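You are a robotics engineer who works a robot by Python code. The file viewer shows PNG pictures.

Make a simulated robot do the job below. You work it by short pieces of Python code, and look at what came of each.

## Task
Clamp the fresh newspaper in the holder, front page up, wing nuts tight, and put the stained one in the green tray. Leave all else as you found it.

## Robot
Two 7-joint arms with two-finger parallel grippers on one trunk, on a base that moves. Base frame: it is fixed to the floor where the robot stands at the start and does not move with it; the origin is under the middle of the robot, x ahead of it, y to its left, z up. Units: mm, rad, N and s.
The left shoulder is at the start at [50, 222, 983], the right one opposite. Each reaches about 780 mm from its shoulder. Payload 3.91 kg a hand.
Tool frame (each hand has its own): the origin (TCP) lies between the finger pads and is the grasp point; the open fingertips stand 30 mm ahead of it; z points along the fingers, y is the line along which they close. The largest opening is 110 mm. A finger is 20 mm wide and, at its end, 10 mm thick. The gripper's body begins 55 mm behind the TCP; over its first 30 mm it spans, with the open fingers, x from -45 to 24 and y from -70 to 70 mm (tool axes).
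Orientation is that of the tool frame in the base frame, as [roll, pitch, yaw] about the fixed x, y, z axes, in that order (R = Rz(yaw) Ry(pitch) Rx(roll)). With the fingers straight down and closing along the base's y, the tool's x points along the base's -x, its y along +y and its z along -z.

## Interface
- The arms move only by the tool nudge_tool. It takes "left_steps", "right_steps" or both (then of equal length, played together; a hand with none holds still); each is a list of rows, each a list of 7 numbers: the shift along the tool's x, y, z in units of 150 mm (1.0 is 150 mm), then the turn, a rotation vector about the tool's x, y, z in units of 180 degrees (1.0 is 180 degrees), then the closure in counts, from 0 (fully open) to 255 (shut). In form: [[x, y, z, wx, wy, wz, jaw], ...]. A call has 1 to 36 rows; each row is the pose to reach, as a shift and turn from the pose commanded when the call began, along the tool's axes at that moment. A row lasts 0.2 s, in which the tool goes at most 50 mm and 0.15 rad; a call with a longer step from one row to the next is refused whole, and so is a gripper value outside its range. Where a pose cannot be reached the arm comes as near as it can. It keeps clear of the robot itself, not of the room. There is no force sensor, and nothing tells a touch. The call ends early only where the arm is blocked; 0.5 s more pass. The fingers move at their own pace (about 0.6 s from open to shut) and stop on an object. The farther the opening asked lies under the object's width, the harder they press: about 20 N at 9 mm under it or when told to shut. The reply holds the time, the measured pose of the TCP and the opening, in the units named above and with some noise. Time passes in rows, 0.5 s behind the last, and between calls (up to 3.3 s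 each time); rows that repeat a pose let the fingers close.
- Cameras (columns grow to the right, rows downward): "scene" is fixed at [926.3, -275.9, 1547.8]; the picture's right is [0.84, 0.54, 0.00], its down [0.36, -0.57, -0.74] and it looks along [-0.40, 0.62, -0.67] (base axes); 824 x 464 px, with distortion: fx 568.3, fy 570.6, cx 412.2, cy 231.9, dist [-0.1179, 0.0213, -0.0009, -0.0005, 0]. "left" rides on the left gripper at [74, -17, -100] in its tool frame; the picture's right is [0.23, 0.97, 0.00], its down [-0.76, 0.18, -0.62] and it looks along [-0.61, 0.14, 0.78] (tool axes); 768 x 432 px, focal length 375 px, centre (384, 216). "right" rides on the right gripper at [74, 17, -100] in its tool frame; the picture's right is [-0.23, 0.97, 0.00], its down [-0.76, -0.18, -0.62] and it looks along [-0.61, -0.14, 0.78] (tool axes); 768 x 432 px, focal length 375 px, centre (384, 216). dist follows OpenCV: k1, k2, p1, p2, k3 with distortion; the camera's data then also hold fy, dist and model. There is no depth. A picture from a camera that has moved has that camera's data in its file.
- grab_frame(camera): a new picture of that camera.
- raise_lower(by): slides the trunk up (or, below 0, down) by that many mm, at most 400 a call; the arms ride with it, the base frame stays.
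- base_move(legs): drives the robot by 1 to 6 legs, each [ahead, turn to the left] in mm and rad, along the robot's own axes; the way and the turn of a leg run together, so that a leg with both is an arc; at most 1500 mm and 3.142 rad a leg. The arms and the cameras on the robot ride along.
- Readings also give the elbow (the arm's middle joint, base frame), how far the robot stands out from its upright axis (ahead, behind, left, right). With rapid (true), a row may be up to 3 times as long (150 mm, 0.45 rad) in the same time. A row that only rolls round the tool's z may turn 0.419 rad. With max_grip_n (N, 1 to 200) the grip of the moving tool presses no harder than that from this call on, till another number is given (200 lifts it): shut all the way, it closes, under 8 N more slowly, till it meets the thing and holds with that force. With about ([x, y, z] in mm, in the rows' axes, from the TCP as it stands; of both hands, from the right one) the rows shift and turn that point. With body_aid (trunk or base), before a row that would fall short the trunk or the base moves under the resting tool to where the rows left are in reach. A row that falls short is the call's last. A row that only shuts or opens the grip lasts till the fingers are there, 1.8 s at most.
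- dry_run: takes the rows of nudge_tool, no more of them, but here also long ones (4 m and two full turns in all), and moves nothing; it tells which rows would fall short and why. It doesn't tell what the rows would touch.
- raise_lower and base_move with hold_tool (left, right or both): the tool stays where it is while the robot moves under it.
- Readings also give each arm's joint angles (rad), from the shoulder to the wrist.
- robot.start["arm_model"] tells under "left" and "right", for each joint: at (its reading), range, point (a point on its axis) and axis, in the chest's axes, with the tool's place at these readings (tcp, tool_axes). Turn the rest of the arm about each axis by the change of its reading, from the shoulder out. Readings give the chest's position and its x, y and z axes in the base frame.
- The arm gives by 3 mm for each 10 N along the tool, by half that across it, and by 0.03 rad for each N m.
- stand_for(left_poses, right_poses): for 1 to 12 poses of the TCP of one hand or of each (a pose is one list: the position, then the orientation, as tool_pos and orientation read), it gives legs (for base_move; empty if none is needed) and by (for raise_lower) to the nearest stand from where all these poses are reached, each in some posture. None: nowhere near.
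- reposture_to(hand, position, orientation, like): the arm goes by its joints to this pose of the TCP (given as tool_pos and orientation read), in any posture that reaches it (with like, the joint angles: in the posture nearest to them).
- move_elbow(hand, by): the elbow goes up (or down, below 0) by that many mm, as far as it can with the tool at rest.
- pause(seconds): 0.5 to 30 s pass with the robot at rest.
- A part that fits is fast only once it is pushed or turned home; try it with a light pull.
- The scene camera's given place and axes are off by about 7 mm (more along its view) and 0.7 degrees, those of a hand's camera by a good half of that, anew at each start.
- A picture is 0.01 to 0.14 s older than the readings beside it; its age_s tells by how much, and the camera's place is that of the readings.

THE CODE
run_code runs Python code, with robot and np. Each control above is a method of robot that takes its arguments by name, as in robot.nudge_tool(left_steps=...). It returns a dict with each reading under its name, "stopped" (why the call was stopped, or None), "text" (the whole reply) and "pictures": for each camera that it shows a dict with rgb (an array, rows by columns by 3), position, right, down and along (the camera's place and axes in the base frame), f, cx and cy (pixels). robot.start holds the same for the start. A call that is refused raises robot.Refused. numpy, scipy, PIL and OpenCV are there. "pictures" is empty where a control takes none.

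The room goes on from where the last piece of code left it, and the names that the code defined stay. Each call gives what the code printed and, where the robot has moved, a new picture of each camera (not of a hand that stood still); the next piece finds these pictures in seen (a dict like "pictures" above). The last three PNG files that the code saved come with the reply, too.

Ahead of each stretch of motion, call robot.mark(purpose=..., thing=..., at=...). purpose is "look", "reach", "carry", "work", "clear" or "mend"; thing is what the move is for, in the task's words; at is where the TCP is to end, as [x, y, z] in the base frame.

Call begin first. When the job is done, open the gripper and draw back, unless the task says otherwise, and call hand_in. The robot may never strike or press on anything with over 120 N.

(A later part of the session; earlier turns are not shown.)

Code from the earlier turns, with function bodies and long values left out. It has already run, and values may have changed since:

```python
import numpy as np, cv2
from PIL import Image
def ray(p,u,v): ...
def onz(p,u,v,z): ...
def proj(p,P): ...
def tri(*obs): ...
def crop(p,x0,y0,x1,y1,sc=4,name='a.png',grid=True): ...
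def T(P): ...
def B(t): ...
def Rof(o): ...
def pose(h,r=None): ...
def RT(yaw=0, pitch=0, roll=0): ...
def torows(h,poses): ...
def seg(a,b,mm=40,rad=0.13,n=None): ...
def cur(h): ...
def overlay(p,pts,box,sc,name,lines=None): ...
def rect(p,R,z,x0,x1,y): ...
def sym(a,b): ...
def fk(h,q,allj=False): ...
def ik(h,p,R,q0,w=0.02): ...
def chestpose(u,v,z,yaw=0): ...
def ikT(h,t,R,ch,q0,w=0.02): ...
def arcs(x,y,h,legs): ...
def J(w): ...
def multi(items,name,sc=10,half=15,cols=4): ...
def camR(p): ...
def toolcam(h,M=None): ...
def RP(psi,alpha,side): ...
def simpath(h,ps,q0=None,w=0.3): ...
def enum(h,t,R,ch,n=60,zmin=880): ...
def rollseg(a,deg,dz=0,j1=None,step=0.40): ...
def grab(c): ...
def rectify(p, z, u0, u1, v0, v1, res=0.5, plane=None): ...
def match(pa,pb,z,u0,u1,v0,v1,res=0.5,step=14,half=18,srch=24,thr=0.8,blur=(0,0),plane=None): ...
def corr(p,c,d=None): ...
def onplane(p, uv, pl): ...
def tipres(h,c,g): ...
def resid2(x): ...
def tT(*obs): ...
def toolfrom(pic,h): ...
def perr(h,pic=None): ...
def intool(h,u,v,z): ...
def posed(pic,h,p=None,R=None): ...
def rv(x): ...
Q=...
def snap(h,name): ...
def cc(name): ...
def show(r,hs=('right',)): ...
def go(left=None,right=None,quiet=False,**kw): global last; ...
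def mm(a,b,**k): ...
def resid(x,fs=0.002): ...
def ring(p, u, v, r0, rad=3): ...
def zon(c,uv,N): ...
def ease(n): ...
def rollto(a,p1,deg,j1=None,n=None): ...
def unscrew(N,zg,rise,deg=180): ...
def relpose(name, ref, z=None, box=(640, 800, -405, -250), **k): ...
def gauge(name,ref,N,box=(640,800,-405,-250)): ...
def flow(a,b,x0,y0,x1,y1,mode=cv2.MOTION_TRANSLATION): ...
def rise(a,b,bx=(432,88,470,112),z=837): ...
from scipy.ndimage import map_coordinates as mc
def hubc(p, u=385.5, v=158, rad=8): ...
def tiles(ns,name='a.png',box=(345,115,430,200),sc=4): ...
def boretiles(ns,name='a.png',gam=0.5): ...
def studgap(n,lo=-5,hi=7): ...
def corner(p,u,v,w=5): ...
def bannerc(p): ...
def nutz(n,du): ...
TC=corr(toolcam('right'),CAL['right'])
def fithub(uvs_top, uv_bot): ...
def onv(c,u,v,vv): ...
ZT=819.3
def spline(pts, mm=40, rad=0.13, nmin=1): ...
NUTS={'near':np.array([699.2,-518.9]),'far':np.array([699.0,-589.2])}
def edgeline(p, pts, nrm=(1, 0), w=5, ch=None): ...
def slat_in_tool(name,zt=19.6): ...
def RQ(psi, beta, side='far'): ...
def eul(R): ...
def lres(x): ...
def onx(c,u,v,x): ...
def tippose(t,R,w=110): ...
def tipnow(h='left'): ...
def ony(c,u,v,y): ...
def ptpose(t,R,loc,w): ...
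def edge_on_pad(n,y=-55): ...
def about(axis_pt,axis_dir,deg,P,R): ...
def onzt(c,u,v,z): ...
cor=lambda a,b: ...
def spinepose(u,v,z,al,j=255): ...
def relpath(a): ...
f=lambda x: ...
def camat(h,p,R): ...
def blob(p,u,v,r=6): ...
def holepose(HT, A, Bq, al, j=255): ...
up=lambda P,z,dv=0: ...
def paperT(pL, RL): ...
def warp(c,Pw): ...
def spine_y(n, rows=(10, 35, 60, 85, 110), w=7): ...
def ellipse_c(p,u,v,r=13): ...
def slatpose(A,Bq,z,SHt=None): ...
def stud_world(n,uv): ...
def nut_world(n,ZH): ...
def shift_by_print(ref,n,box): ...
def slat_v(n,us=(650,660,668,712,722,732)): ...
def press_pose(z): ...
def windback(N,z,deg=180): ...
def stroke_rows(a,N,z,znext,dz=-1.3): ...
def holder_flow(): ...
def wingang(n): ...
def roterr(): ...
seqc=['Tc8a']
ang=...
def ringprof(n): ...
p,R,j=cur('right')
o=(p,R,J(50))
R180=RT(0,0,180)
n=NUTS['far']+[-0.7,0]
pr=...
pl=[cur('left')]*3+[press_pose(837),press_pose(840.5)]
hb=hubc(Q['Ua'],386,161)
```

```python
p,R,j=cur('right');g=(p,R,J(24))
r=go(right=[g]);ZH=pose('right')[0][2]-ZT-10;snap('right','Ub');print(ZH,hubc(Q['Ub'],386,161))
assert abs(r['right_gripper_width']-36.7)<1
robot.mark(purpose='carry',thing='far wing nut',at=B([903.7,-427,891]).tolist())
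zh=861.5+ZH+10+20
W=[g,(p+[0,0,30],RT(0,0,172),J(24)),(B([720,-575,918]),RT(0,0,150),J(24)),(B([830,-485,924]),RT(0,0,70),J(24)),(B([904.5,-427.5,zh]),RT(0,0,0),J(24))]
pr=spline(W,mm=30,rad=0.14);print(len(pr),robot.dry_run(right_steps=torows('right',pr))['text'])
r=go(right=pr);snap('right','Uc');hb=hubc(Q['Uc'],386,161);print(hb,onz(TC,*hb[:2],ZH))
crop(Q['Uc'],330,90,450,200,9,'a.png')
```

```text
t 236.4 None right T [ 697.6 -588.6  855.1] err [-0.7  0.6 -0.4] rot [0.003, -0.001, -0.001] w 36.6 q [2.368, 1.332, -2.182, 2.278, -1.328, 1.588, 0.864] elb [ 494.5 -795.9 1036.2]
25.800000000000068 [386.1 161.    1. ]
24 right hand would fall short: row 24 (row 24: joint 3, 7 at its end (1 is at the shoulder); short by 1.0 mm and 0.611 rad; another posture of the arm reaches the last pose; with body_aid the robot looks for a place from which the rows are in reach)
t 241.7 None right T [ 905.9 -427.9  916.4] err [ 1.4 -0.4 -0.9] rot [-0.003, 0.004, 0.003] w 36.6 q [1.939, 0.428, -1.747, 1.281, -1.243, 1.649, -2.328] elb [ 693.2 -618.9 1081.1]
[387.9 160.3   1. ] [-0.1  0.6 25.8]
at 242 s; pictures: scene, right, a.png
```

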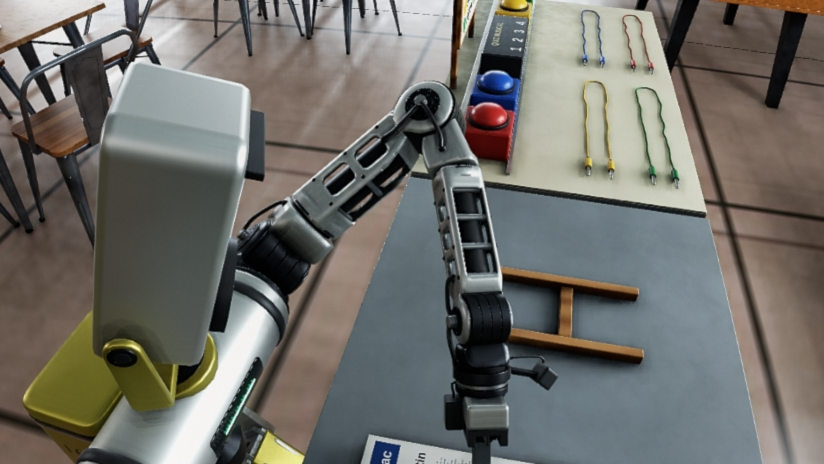

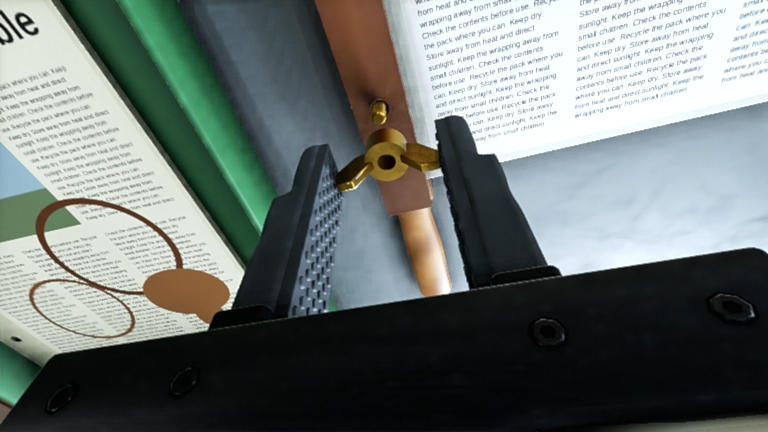

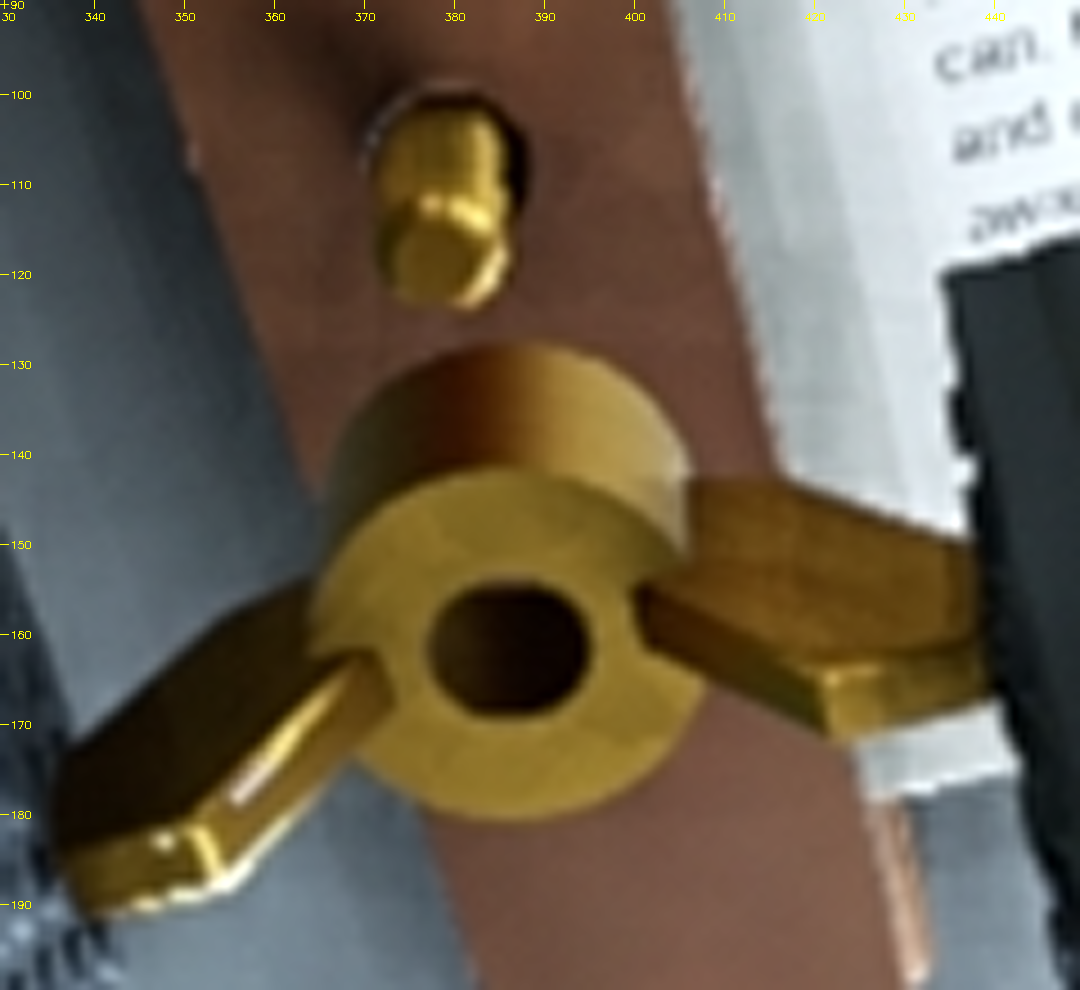

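```python
def nut_world(n,ZH,uv=(386.2,161.4)):
    k=onz(TC,*uv,ZH)+[0,0,10];p,R=Q[n]['tool'];return T(p+R@k)
SW=T(onz(cc('Uc'),378.3,118.7,862.0));NW=nut_world('Uc',ZH);print(SW,T(onz(cc('Uc'),379,107.5,851.3)),NW)
p,R,j=cur('right');off=NW[:2]-T(pose('right')[0])[:2]
a=(B([*(SW[:2]-off-[0.4,0.2]),861.5+ZH+10+2.0]),R,j)
r=go(right=spline([cur('right'),(a[0]+[0,0,10],R,j),a],mm=6));snap('right','Ud')
def need(n):
    M=match(cc('Uc'),cc(n),837.0,850,952,-402,-300,step=6,thr=0.85,srch=7);d=np.array([m[2] for m in M])
    A=np.c_[np.ones(len(d)),d[:,1]+428];ok=np.linalg.norm(d[:,2:4]-np.median(d[:,2:4],0),axis=1)<1.2
    sh=np.linalg.lstsq(A[ok],d[ok,2:4],rcond=None)[0][0];NW=nut_world(n,ZH);dd=SW[:2]+sh-NW[:2];print(n,ok.sum(),'shift',np.round(sh,2).tolist(),'nut',NW,'needed',np.round(dd,2).tolist());return dd
d=need('Ud');crop(Q['Ud'],330,90,450,200,9,'a.png')
```

```text
[ 902.  -430.1  862. ] [ 901.7 -429.8  851.3] [ 906.1 -428.   880.6]
t 243.1 None right T [ 901.5 -430.7  899.7] err [ 0.1 -0.4  0.4] rot [-0.003, 0.002, -0.005] w 36.6 q [1.913, 0.456, -1.756, 1.333, -1.264, 1.614, -2.314] elb [ 691.  -626.1 1067.8]
Ud 47 shift [-0.42, 0.06] nut [ 901.7 -430.7  863.9] needed [-0.15, 0.67]
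at 243 s; pictures: scene, right, a.png
```

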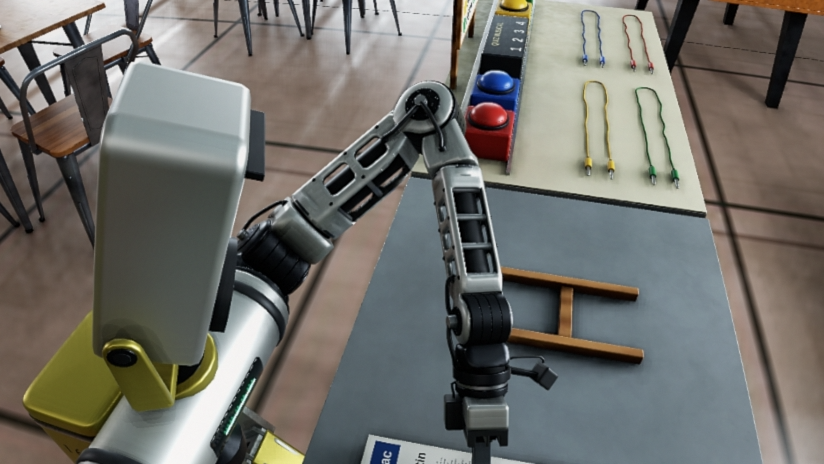

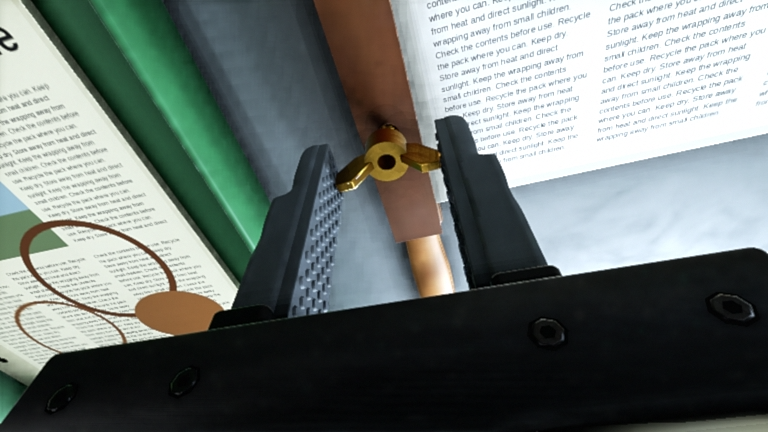

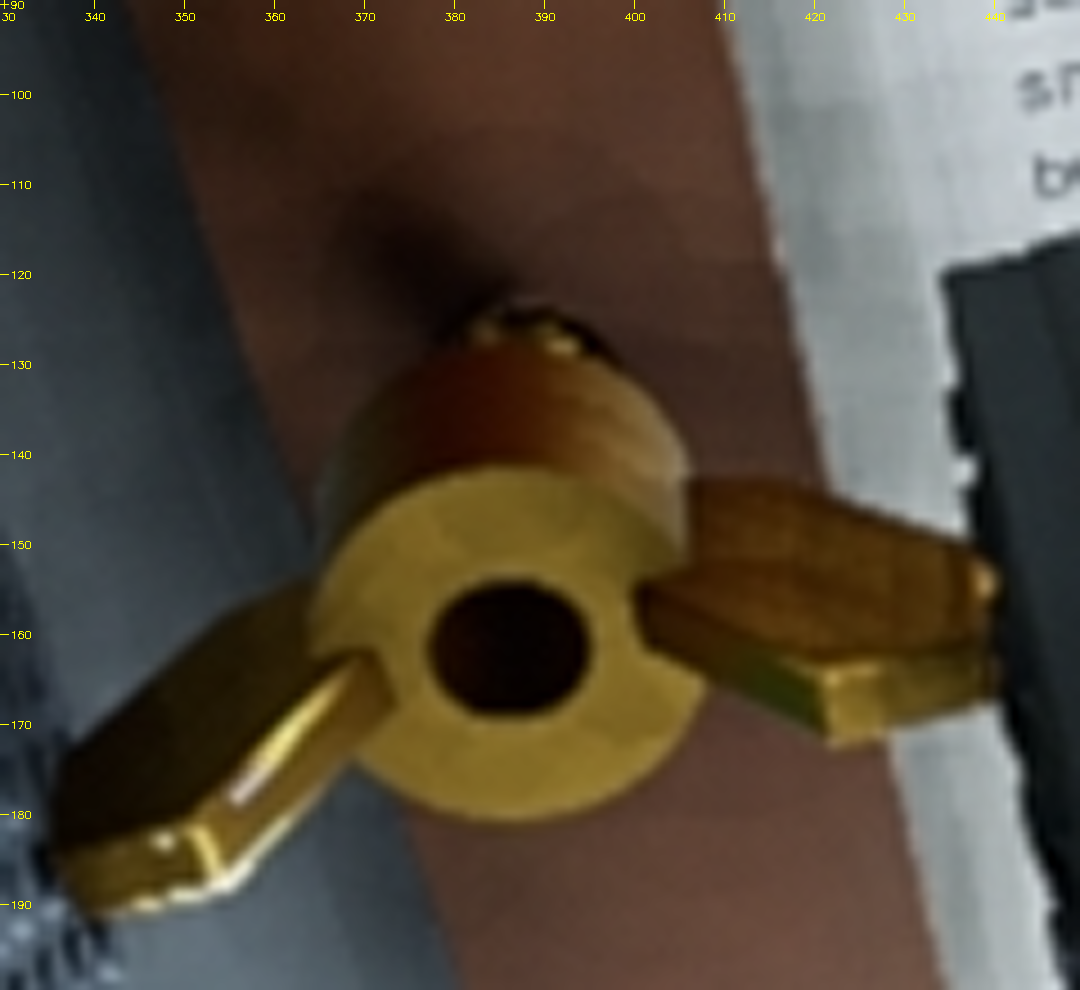

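```python
p,R,j=cur('right');p1=p+B([-0.1,0.5,0])
robot.mark(purpose='work',thing='far wing nut',at=B([902,-430,886.5]).tolist())
r=go(right=[(np.r_[p1[:2],z],R,j) for z in (898,896.5,895.2)]);snap('right','Ue');d=need('Ue');print(blob(Q['Ue'],386,161,9),blob(Q['Ud'],386,161,9))
crop(Q['Ue'],330,90,450,200,9,'a.png')
```

```text
t 243.9 None right T [ 901.2 -429.6  896.2] err [-0.1  0.1  1. ] rot [-0.003, 0.002, -0.005] w 36.6 q [1.908, 0.457, -1.758, 1.339, -1.267, 1.607, -2.313] elb [ 695.6 -628.1 1068.8]
Ue 58 shift [-0.6, 1.03] nut [ 901.5 -429.7  860.4] needed [-0.08, 0.58]
[386.2 161.6] [386.3 161.6]
at 244 s; pictures: scene, right, a.png
```

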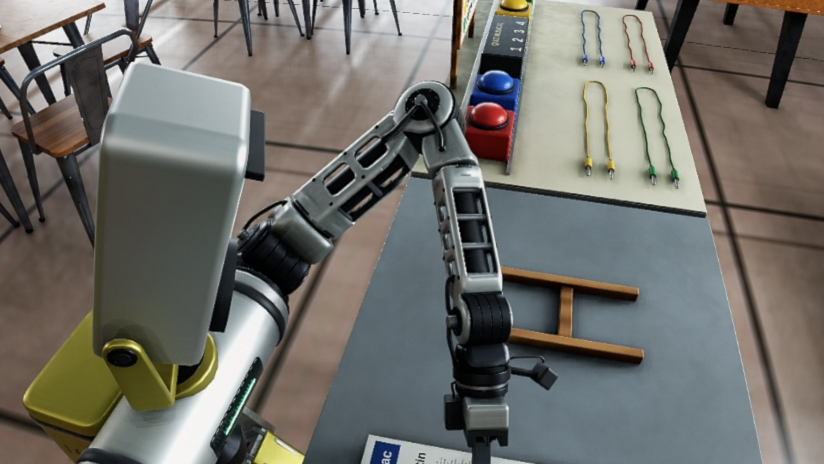

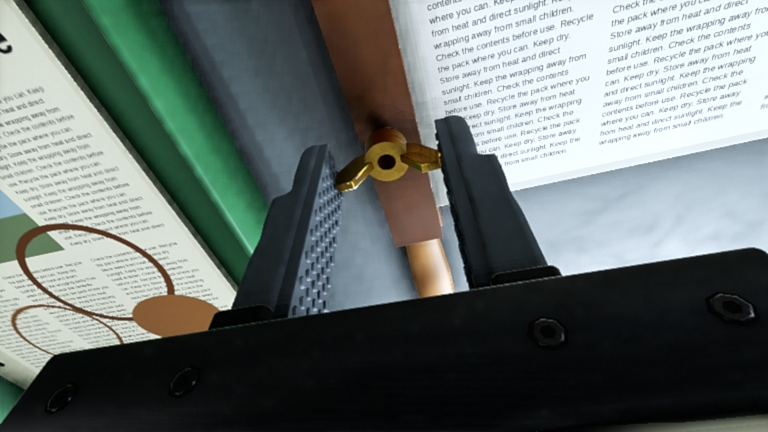

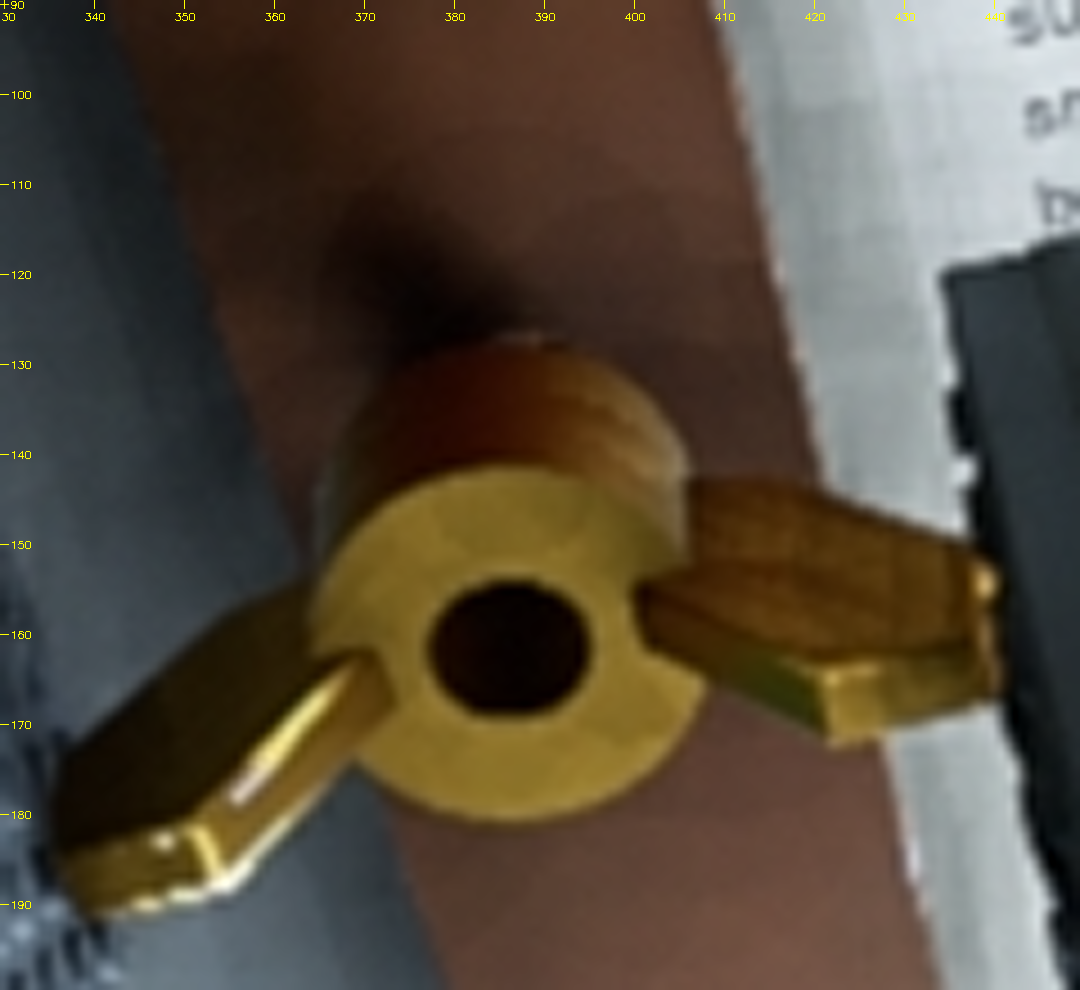

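```python
p,R,j=cur('right')
r=go(right=[(np.r_[p[:2],z],R,j) for z in (893.5,891.8,890.0)]);snap('right','Uf');print(blob(Q['Uf'],386,161,7));studgap('Uf',-4,4)
boretiles(['Ue','Uf','Rz4'],gam=0.45)
```

```text
t 245.0 None right T [ 902.2 -429.9  891.3] err [ 0.9 -0.1  1.3] rot [-0.005, 0.002, -0.005] w 36.6 q [1.899, 0.459, -1.759, 1.339, -1.272, 1.6, -2.314] elb [ 694.3 -631.4 1069.1]
[385.1 162.4]
Uf hub [385.93, 160.93, 0.99] stud lower edge 0.4 contrast 0.28
at 245 s; pictures: scene, right, a.png
```

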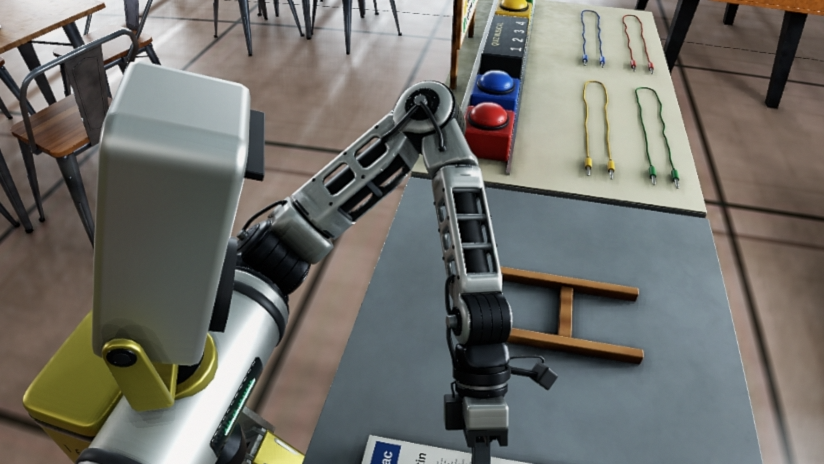

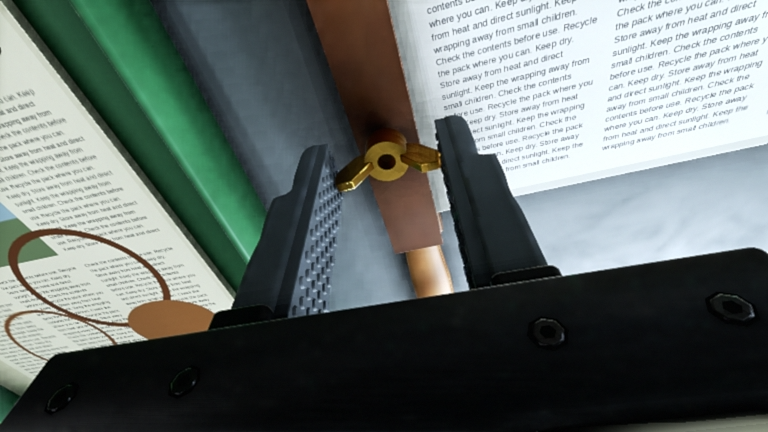

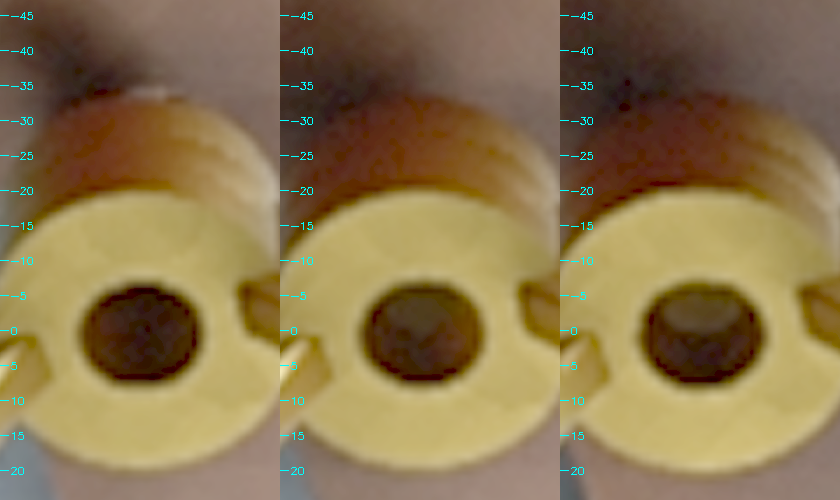

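```python
p,R,j=cur('right');NC=T(p)[:2]
g=cur('right');fw=rollto(g,g[0]+[0,0,-0.8],180);e=fw[-1];o=(e[0],e[1],J(48))
pr=[g]+fw+[e,o]+rollto(o,B([*NC,890.2]),-180)
r=go(left=[press_pose(837),press_pose(834.5),press_pose(834)],right=pr);k=1;snap('right','Vb1');sqb=['Uf','Vb1'];e0,c=studgap('Vb1',-2,4)
print('  nut',T(onz(cc('Vb1'),*c[:2],865.2)))
assert 0.8<e0<2.2
while k<7:
    z=890.6-0.625*k
    r=go(right=stroke_rows(cur('right'),NC,z,z-0.625));k+=1;n='Vb%d'%k;snap('right',n);sqb.append(n);e,c=studgap(n,e0-1,min(7.4,e0+2.6))
    Pn=T(onz(cc(n),*c[:2],865.8-0.625*k));print('  nut',Pn,'wing',wingang(n))
    if abs(e-e0-0.9)>0.8 or np.linalg.norm(Pn[:2]-NC)>3.5 or e>6.3: break
    e0=e
print(k);boretiles(sqb[-4:]+['Rn2_1'],gam=0.5);Image.fromarray(Q[sqb[-1]]['rgb']).save('b.png')
```

```text
t 249.9 None left T [ 781.7 -247.8  865. ] err [ 0.5 -0.9  4.1] rot [-0.005, -0.002, 0.002] w 0.1 q [2.293, 0.693, -2.306, 2.155, -1.002, 0.424, 1.283] elb [ 640.9  114.  1129.3]
t 249.9 None right T [ 900.  -430.4  888.5] err [-1.3 -0.6 -1.7] rot [-0.004, -0.004, -0.004] w 47.7 q [1.895, 0.468, -1.761, 1.356, -1.279, 1.59, -2.307] elb [ 693.5 -632.7 1067.3]
Vb1 hub [385.35, 164.19, 1.0] stud lower edge 1.3 contrast 0.62
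  nut [ 900.  -430.6  865.2]
t 254.9 None right T [ 901.9 -429.5  892.1] err [0.6 0.3 2.8] rot [-0.002, -0.0, 0.0] w 47.7 q [1.892, 0.459, -1.756, 1.34, -1.281, 1.599, -2.311] elb [ 697.8 -630.1 1066. ]
Vb2 hub [384.38, 158.98, 1.0] stud lower edge 1.9 contrast 0.75
  nut [ 902.1 -430.2  864.5] wing -1.5
t 260.1 None right T [ 901.7 -429.4  889.2] err [0.4 0.4 0.5] rot [0.002, 0.002, -0.004] w 47.7 q [1.885, 0.461, -1.745, 1.344, -1.29, 1.606, -2.307] elb [ 694.9 -630.1 1065.1]
Vb3 hub [384.19, 162.49, 1.0] stud lower edge 3.2 contrast 1.12
  nut [ 902.  -430.3  863.9] wing -0.9
t 265.2 None right T [ 901.7 -429.4  888.9] err [0.4 0.4 0.8] rot [-0.003, -0.003, -0.002] w 47.7 q [1.883, 0.468, -1.747, 1.354, -1.293, 1.595, -2.304] elb [ 693.4 -631.2 1062.4]
Vb4 hub [386.09, 162.93, 0.99] stud lower edge 4.0 contrast 1.27
  nut [ 902.6 -429.6  863.3] wing -0.2
t 270.3 None right T [ 901.7 -430.7  886.5] err [ 0.4 -0.9 -1. ] rot [-0.005, -0.0, 0.0] w 47.7 q [1.878, 0.466, -1.745, 1.351, -1.293, 1.597, -2.304] elb [ 698.  -631.5 1062.2]
Vb5 hub [384.26, 164.14, 1.0] stud lower edge 4.7 contrast 1.42
  nut [ 901.8 -431.3  862.7] wing -0.2
t 275.4 None right T [ 900.7 -429.5  887.3] err [-0.6  0.3  0.4] rot [-0.006, -0.005, -0.002] w 47.7 q [1.876, 0.466, -1.735, 1.351, -1.3, 1.604, -2.302] elb [ 695.6 -632.5 1062.2]
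Vb6 hub [383.04, 161.93, 1.0] stud lower edge 6.0 contrast 2.77
  nut [ 900.9 -430.5  862. ] wing 0.6
t 280.5 None right T [ 902.5 -429.9  884.6] err [ 1.2 -0.1 -1.6] rot [-0.002, -0.001, -0.004] w 47.7 q [1.88, 0.466, -1.751, 1.354, -1.295, 1.593, -2.306] elb [ 693.4 -632.1 1061. ]
Vb7 hub [386.78, 164.5, 1.0] stud lower edge 6.9 contrast 2.09
  nut [ 902.6 -429.7  861.4] wing 1.3
7
at 281 s; pictures: scene, right, a.png, b.png
```

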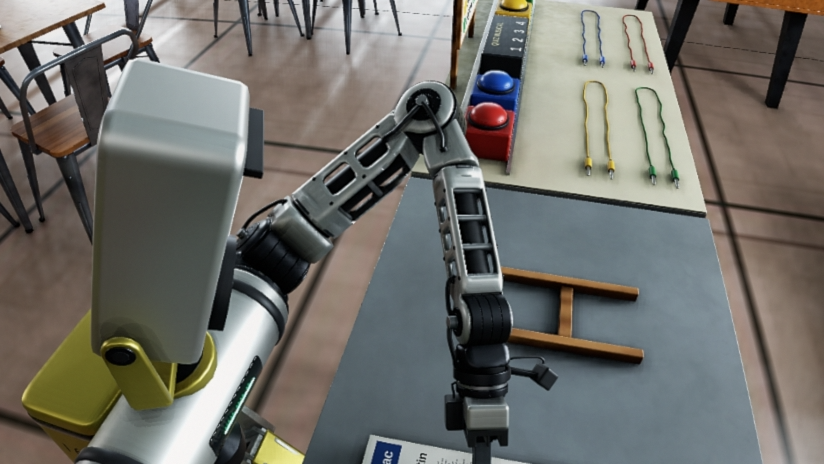

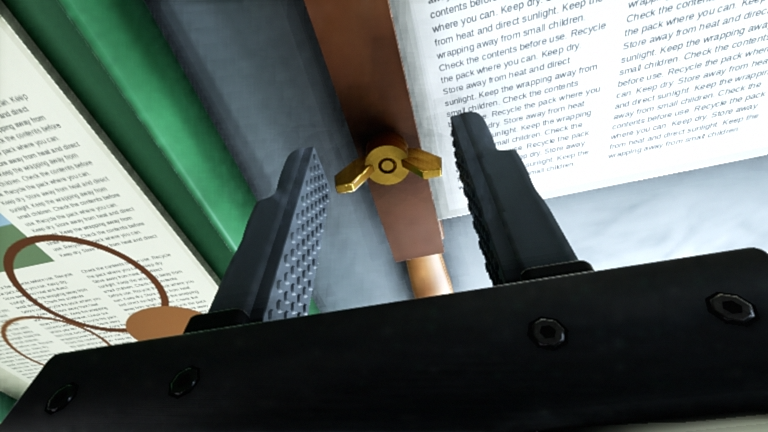

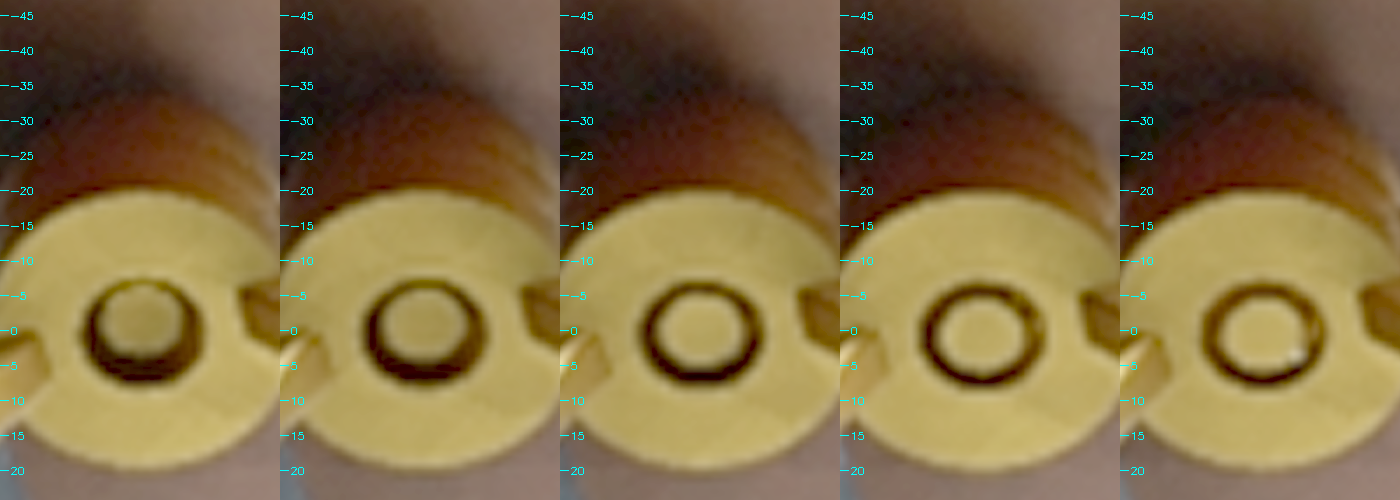

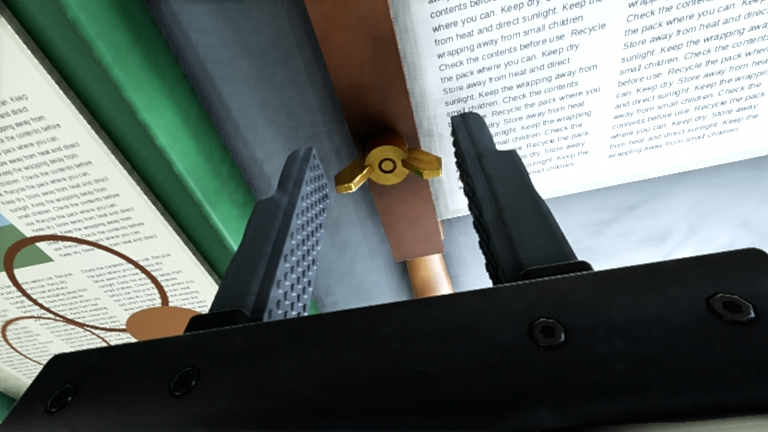

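```python
LREF=grab('left')
g=(B([*NC,886.2]),cur('right')[1],J(24))
r=go(right=[g]+rollto(g,g[0]+[0,0,-0.6],175));ang=175;snap('right','Vc175');seqd=['Vc175'];w0=wingang('Vc175');print(w0,roterr(),holder_flow())
while ang<250 and abs(wingang(seqd[-1]))<6:
    r=go(right=rollseg(cur('right'),15,step=0.14));ang+=15;n='Vc%d'%ang;snap('right',n);seqd.append(n)
    print(ang,'wing',wingang(n),'roterr',round(roterr(),4),holder_flow(),ringprof(n))
tiles(seqd[-3:],box=(320,115,460,210),sc=3.5)
```

```text
t 283.2 None right T [ 901.9 -430.2  885.2] err [ 0.6 -0.4 -0.4] rot [0.0, 0.003, 0.004] w 36.6 q [2.044, 0.417, -2.026, 1.354, -1.094, 1.438, 0.696] elb [ 684.4 -619.2 1104.8]
2.8 0.0043316986698248945 ([-0.4, 0.61, 1.0], [-0.78, 1.42, 1.0])
t 283.9 None right T [ 901.9 -430.   885.7] err [ 0.6 -0.2  0.1] rot [-0.005, -0.003, -0.001] w 36.7 q [2.059, 0.407, -2.053, 1.351, -1.073, 1.431, 0.946] elb [ 685.3 -617.  1106.8]
190 wing -0.2 roterr -0.0015 ([-0.35, 0.74, 1.0], [-0.73, 1.57, 1.0]) (np.float64(7.6), np.float64(6.4))
t 284.7 None right T [ 901.8 -429.5  885.9] err [0.5 0.3 0.3] rot [-0.002, 0.004, -0.003] w 36.2 q [2.087, 0.396, -2.101, 1.36, -1.037, 1.396, 1.196] elb [ 684.3 -613.  1115.4]
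205 wing -14.1 roterr -0.0033 ([-0.34, 0.72, 1.0], [-0.64, 1.62, 0.99]) (np.float64(7.5), np.float64(6.5))
at 285 s; pictures: scene, right, a.png
```

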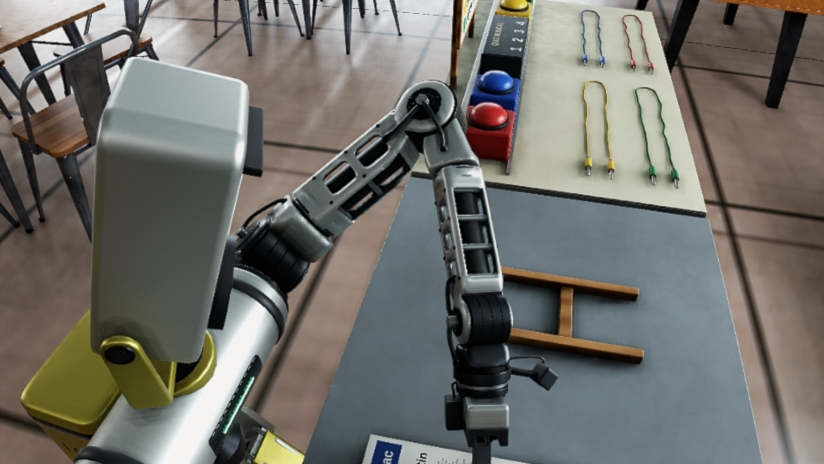

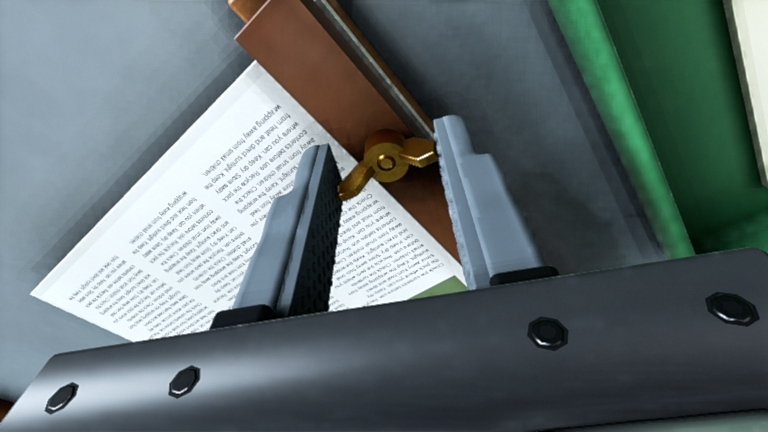

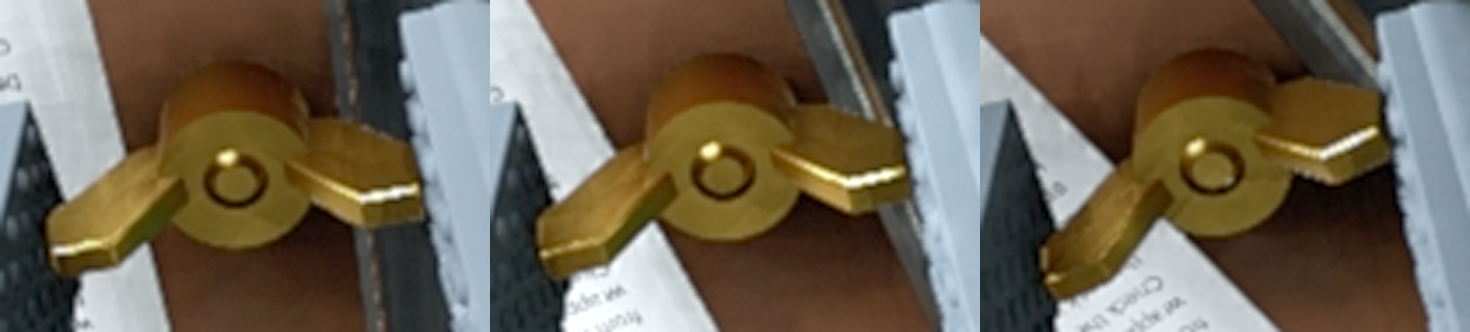

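```python
p,R,j=cur('right');o=(p,R,J(52))
endR=(B([850,-470,1010]),RT(0,0,185),0);endL=(B([815,-170,975]),RQ(-70,34),0)
robot.mark(purpose='clear',thing='holder with the fresh newspaper',at=endR[0].tolist())
pr=[o]+spline([o,(p+[0,0,35],R,J(60)),endR],mm=26)
pl=[cur('left')]*2+spline([cur('left'),(press_pose(865)[0]+B([0,5,0]),press_pose(865)[1],J(12)),(B([800,-205,940]),RQ(-73,41),J(70)),endL],mm=26)
print(robot.dry_run(left_steps=torows('left',pl))['text'],robot.dry_run(right_steps=torows('right',pr))['text'])
r=go(left=pl,right=pr);snap('right','Fr');snap('left','Fl')
qa=proj(cc('Fr'),[B([684,-437,862]),B([902,-430,862])]);qb=proj(cc('Fl'),[B([684,-437,858]),B([902,-430,858])]);print(qa,qb)
multi([(Q['Fl'],*qb[0]),(Q['Fl'],*qb[1]),(Q['Fr'],*np.clip(qa[0],0,[767,431])),(Q['Fr'],*np.clip(qa[1],0,[767,431]))],'a.png',sc=7,half=36,cols=2)
```

```text
every row is in reach every row is in reach
t 287.7 None left T [ 815.3 -172.4  974.6] err [ 0.3 -2.4 -0.4] rot [0.003, 0.003, 0.001] w 110.1 q [2.334, 1.108, -2.11, 2.08, -0.787, 0.653, 1.038] elb [ 568.   187.6 1078.2]
t 287.7 None right T [ 853.  -470.  1010.9] err [3.  0.  0.9] rot [0.003, 0.0, 0.003] w 110.1 q [2.316, 0.539, -1.99, 1.412, -0.956, 1.682, 0.834] elb [ 632.2 -651.9 1155.1]
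[[408.7 255.8]
 [289.8  -6. ]] [[356.2 232. ]
 [439.5  39.9]]
at 288 s; pictures: scene, right, left, a.png
```

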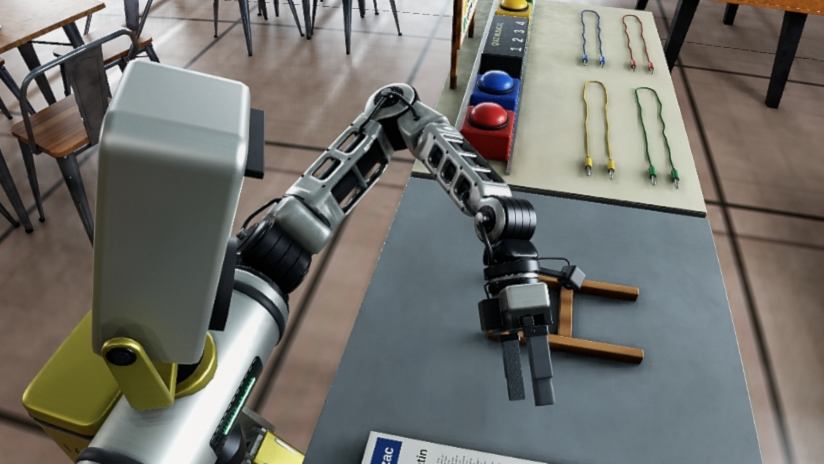

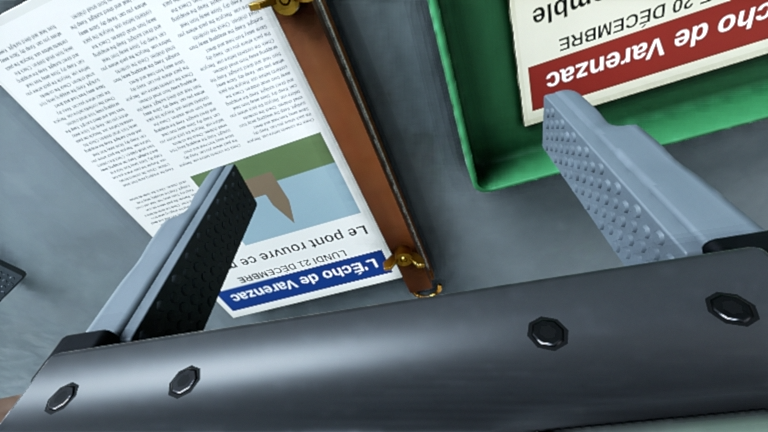

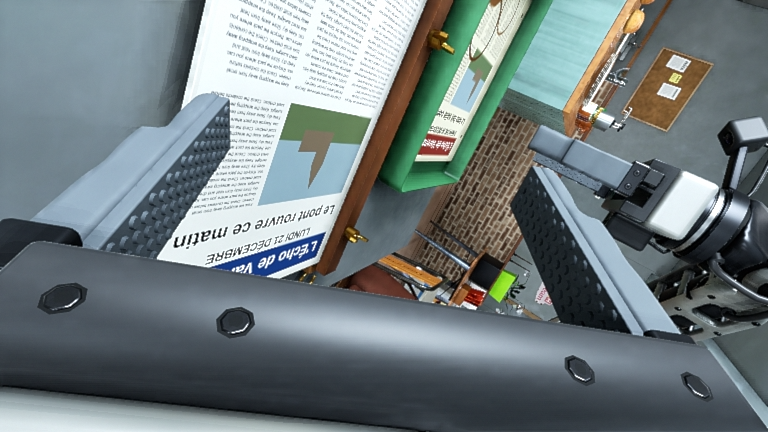

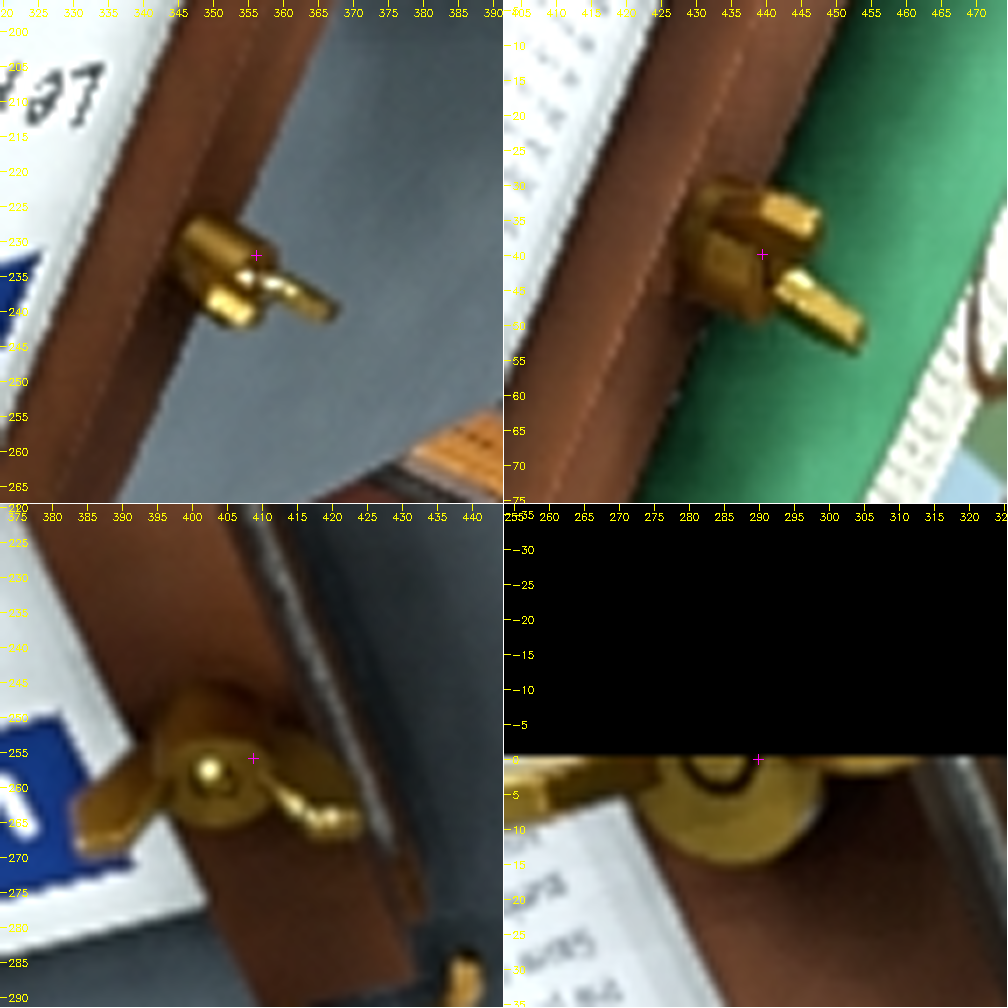

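Request:
hand_in()

```text
Handed in.
```

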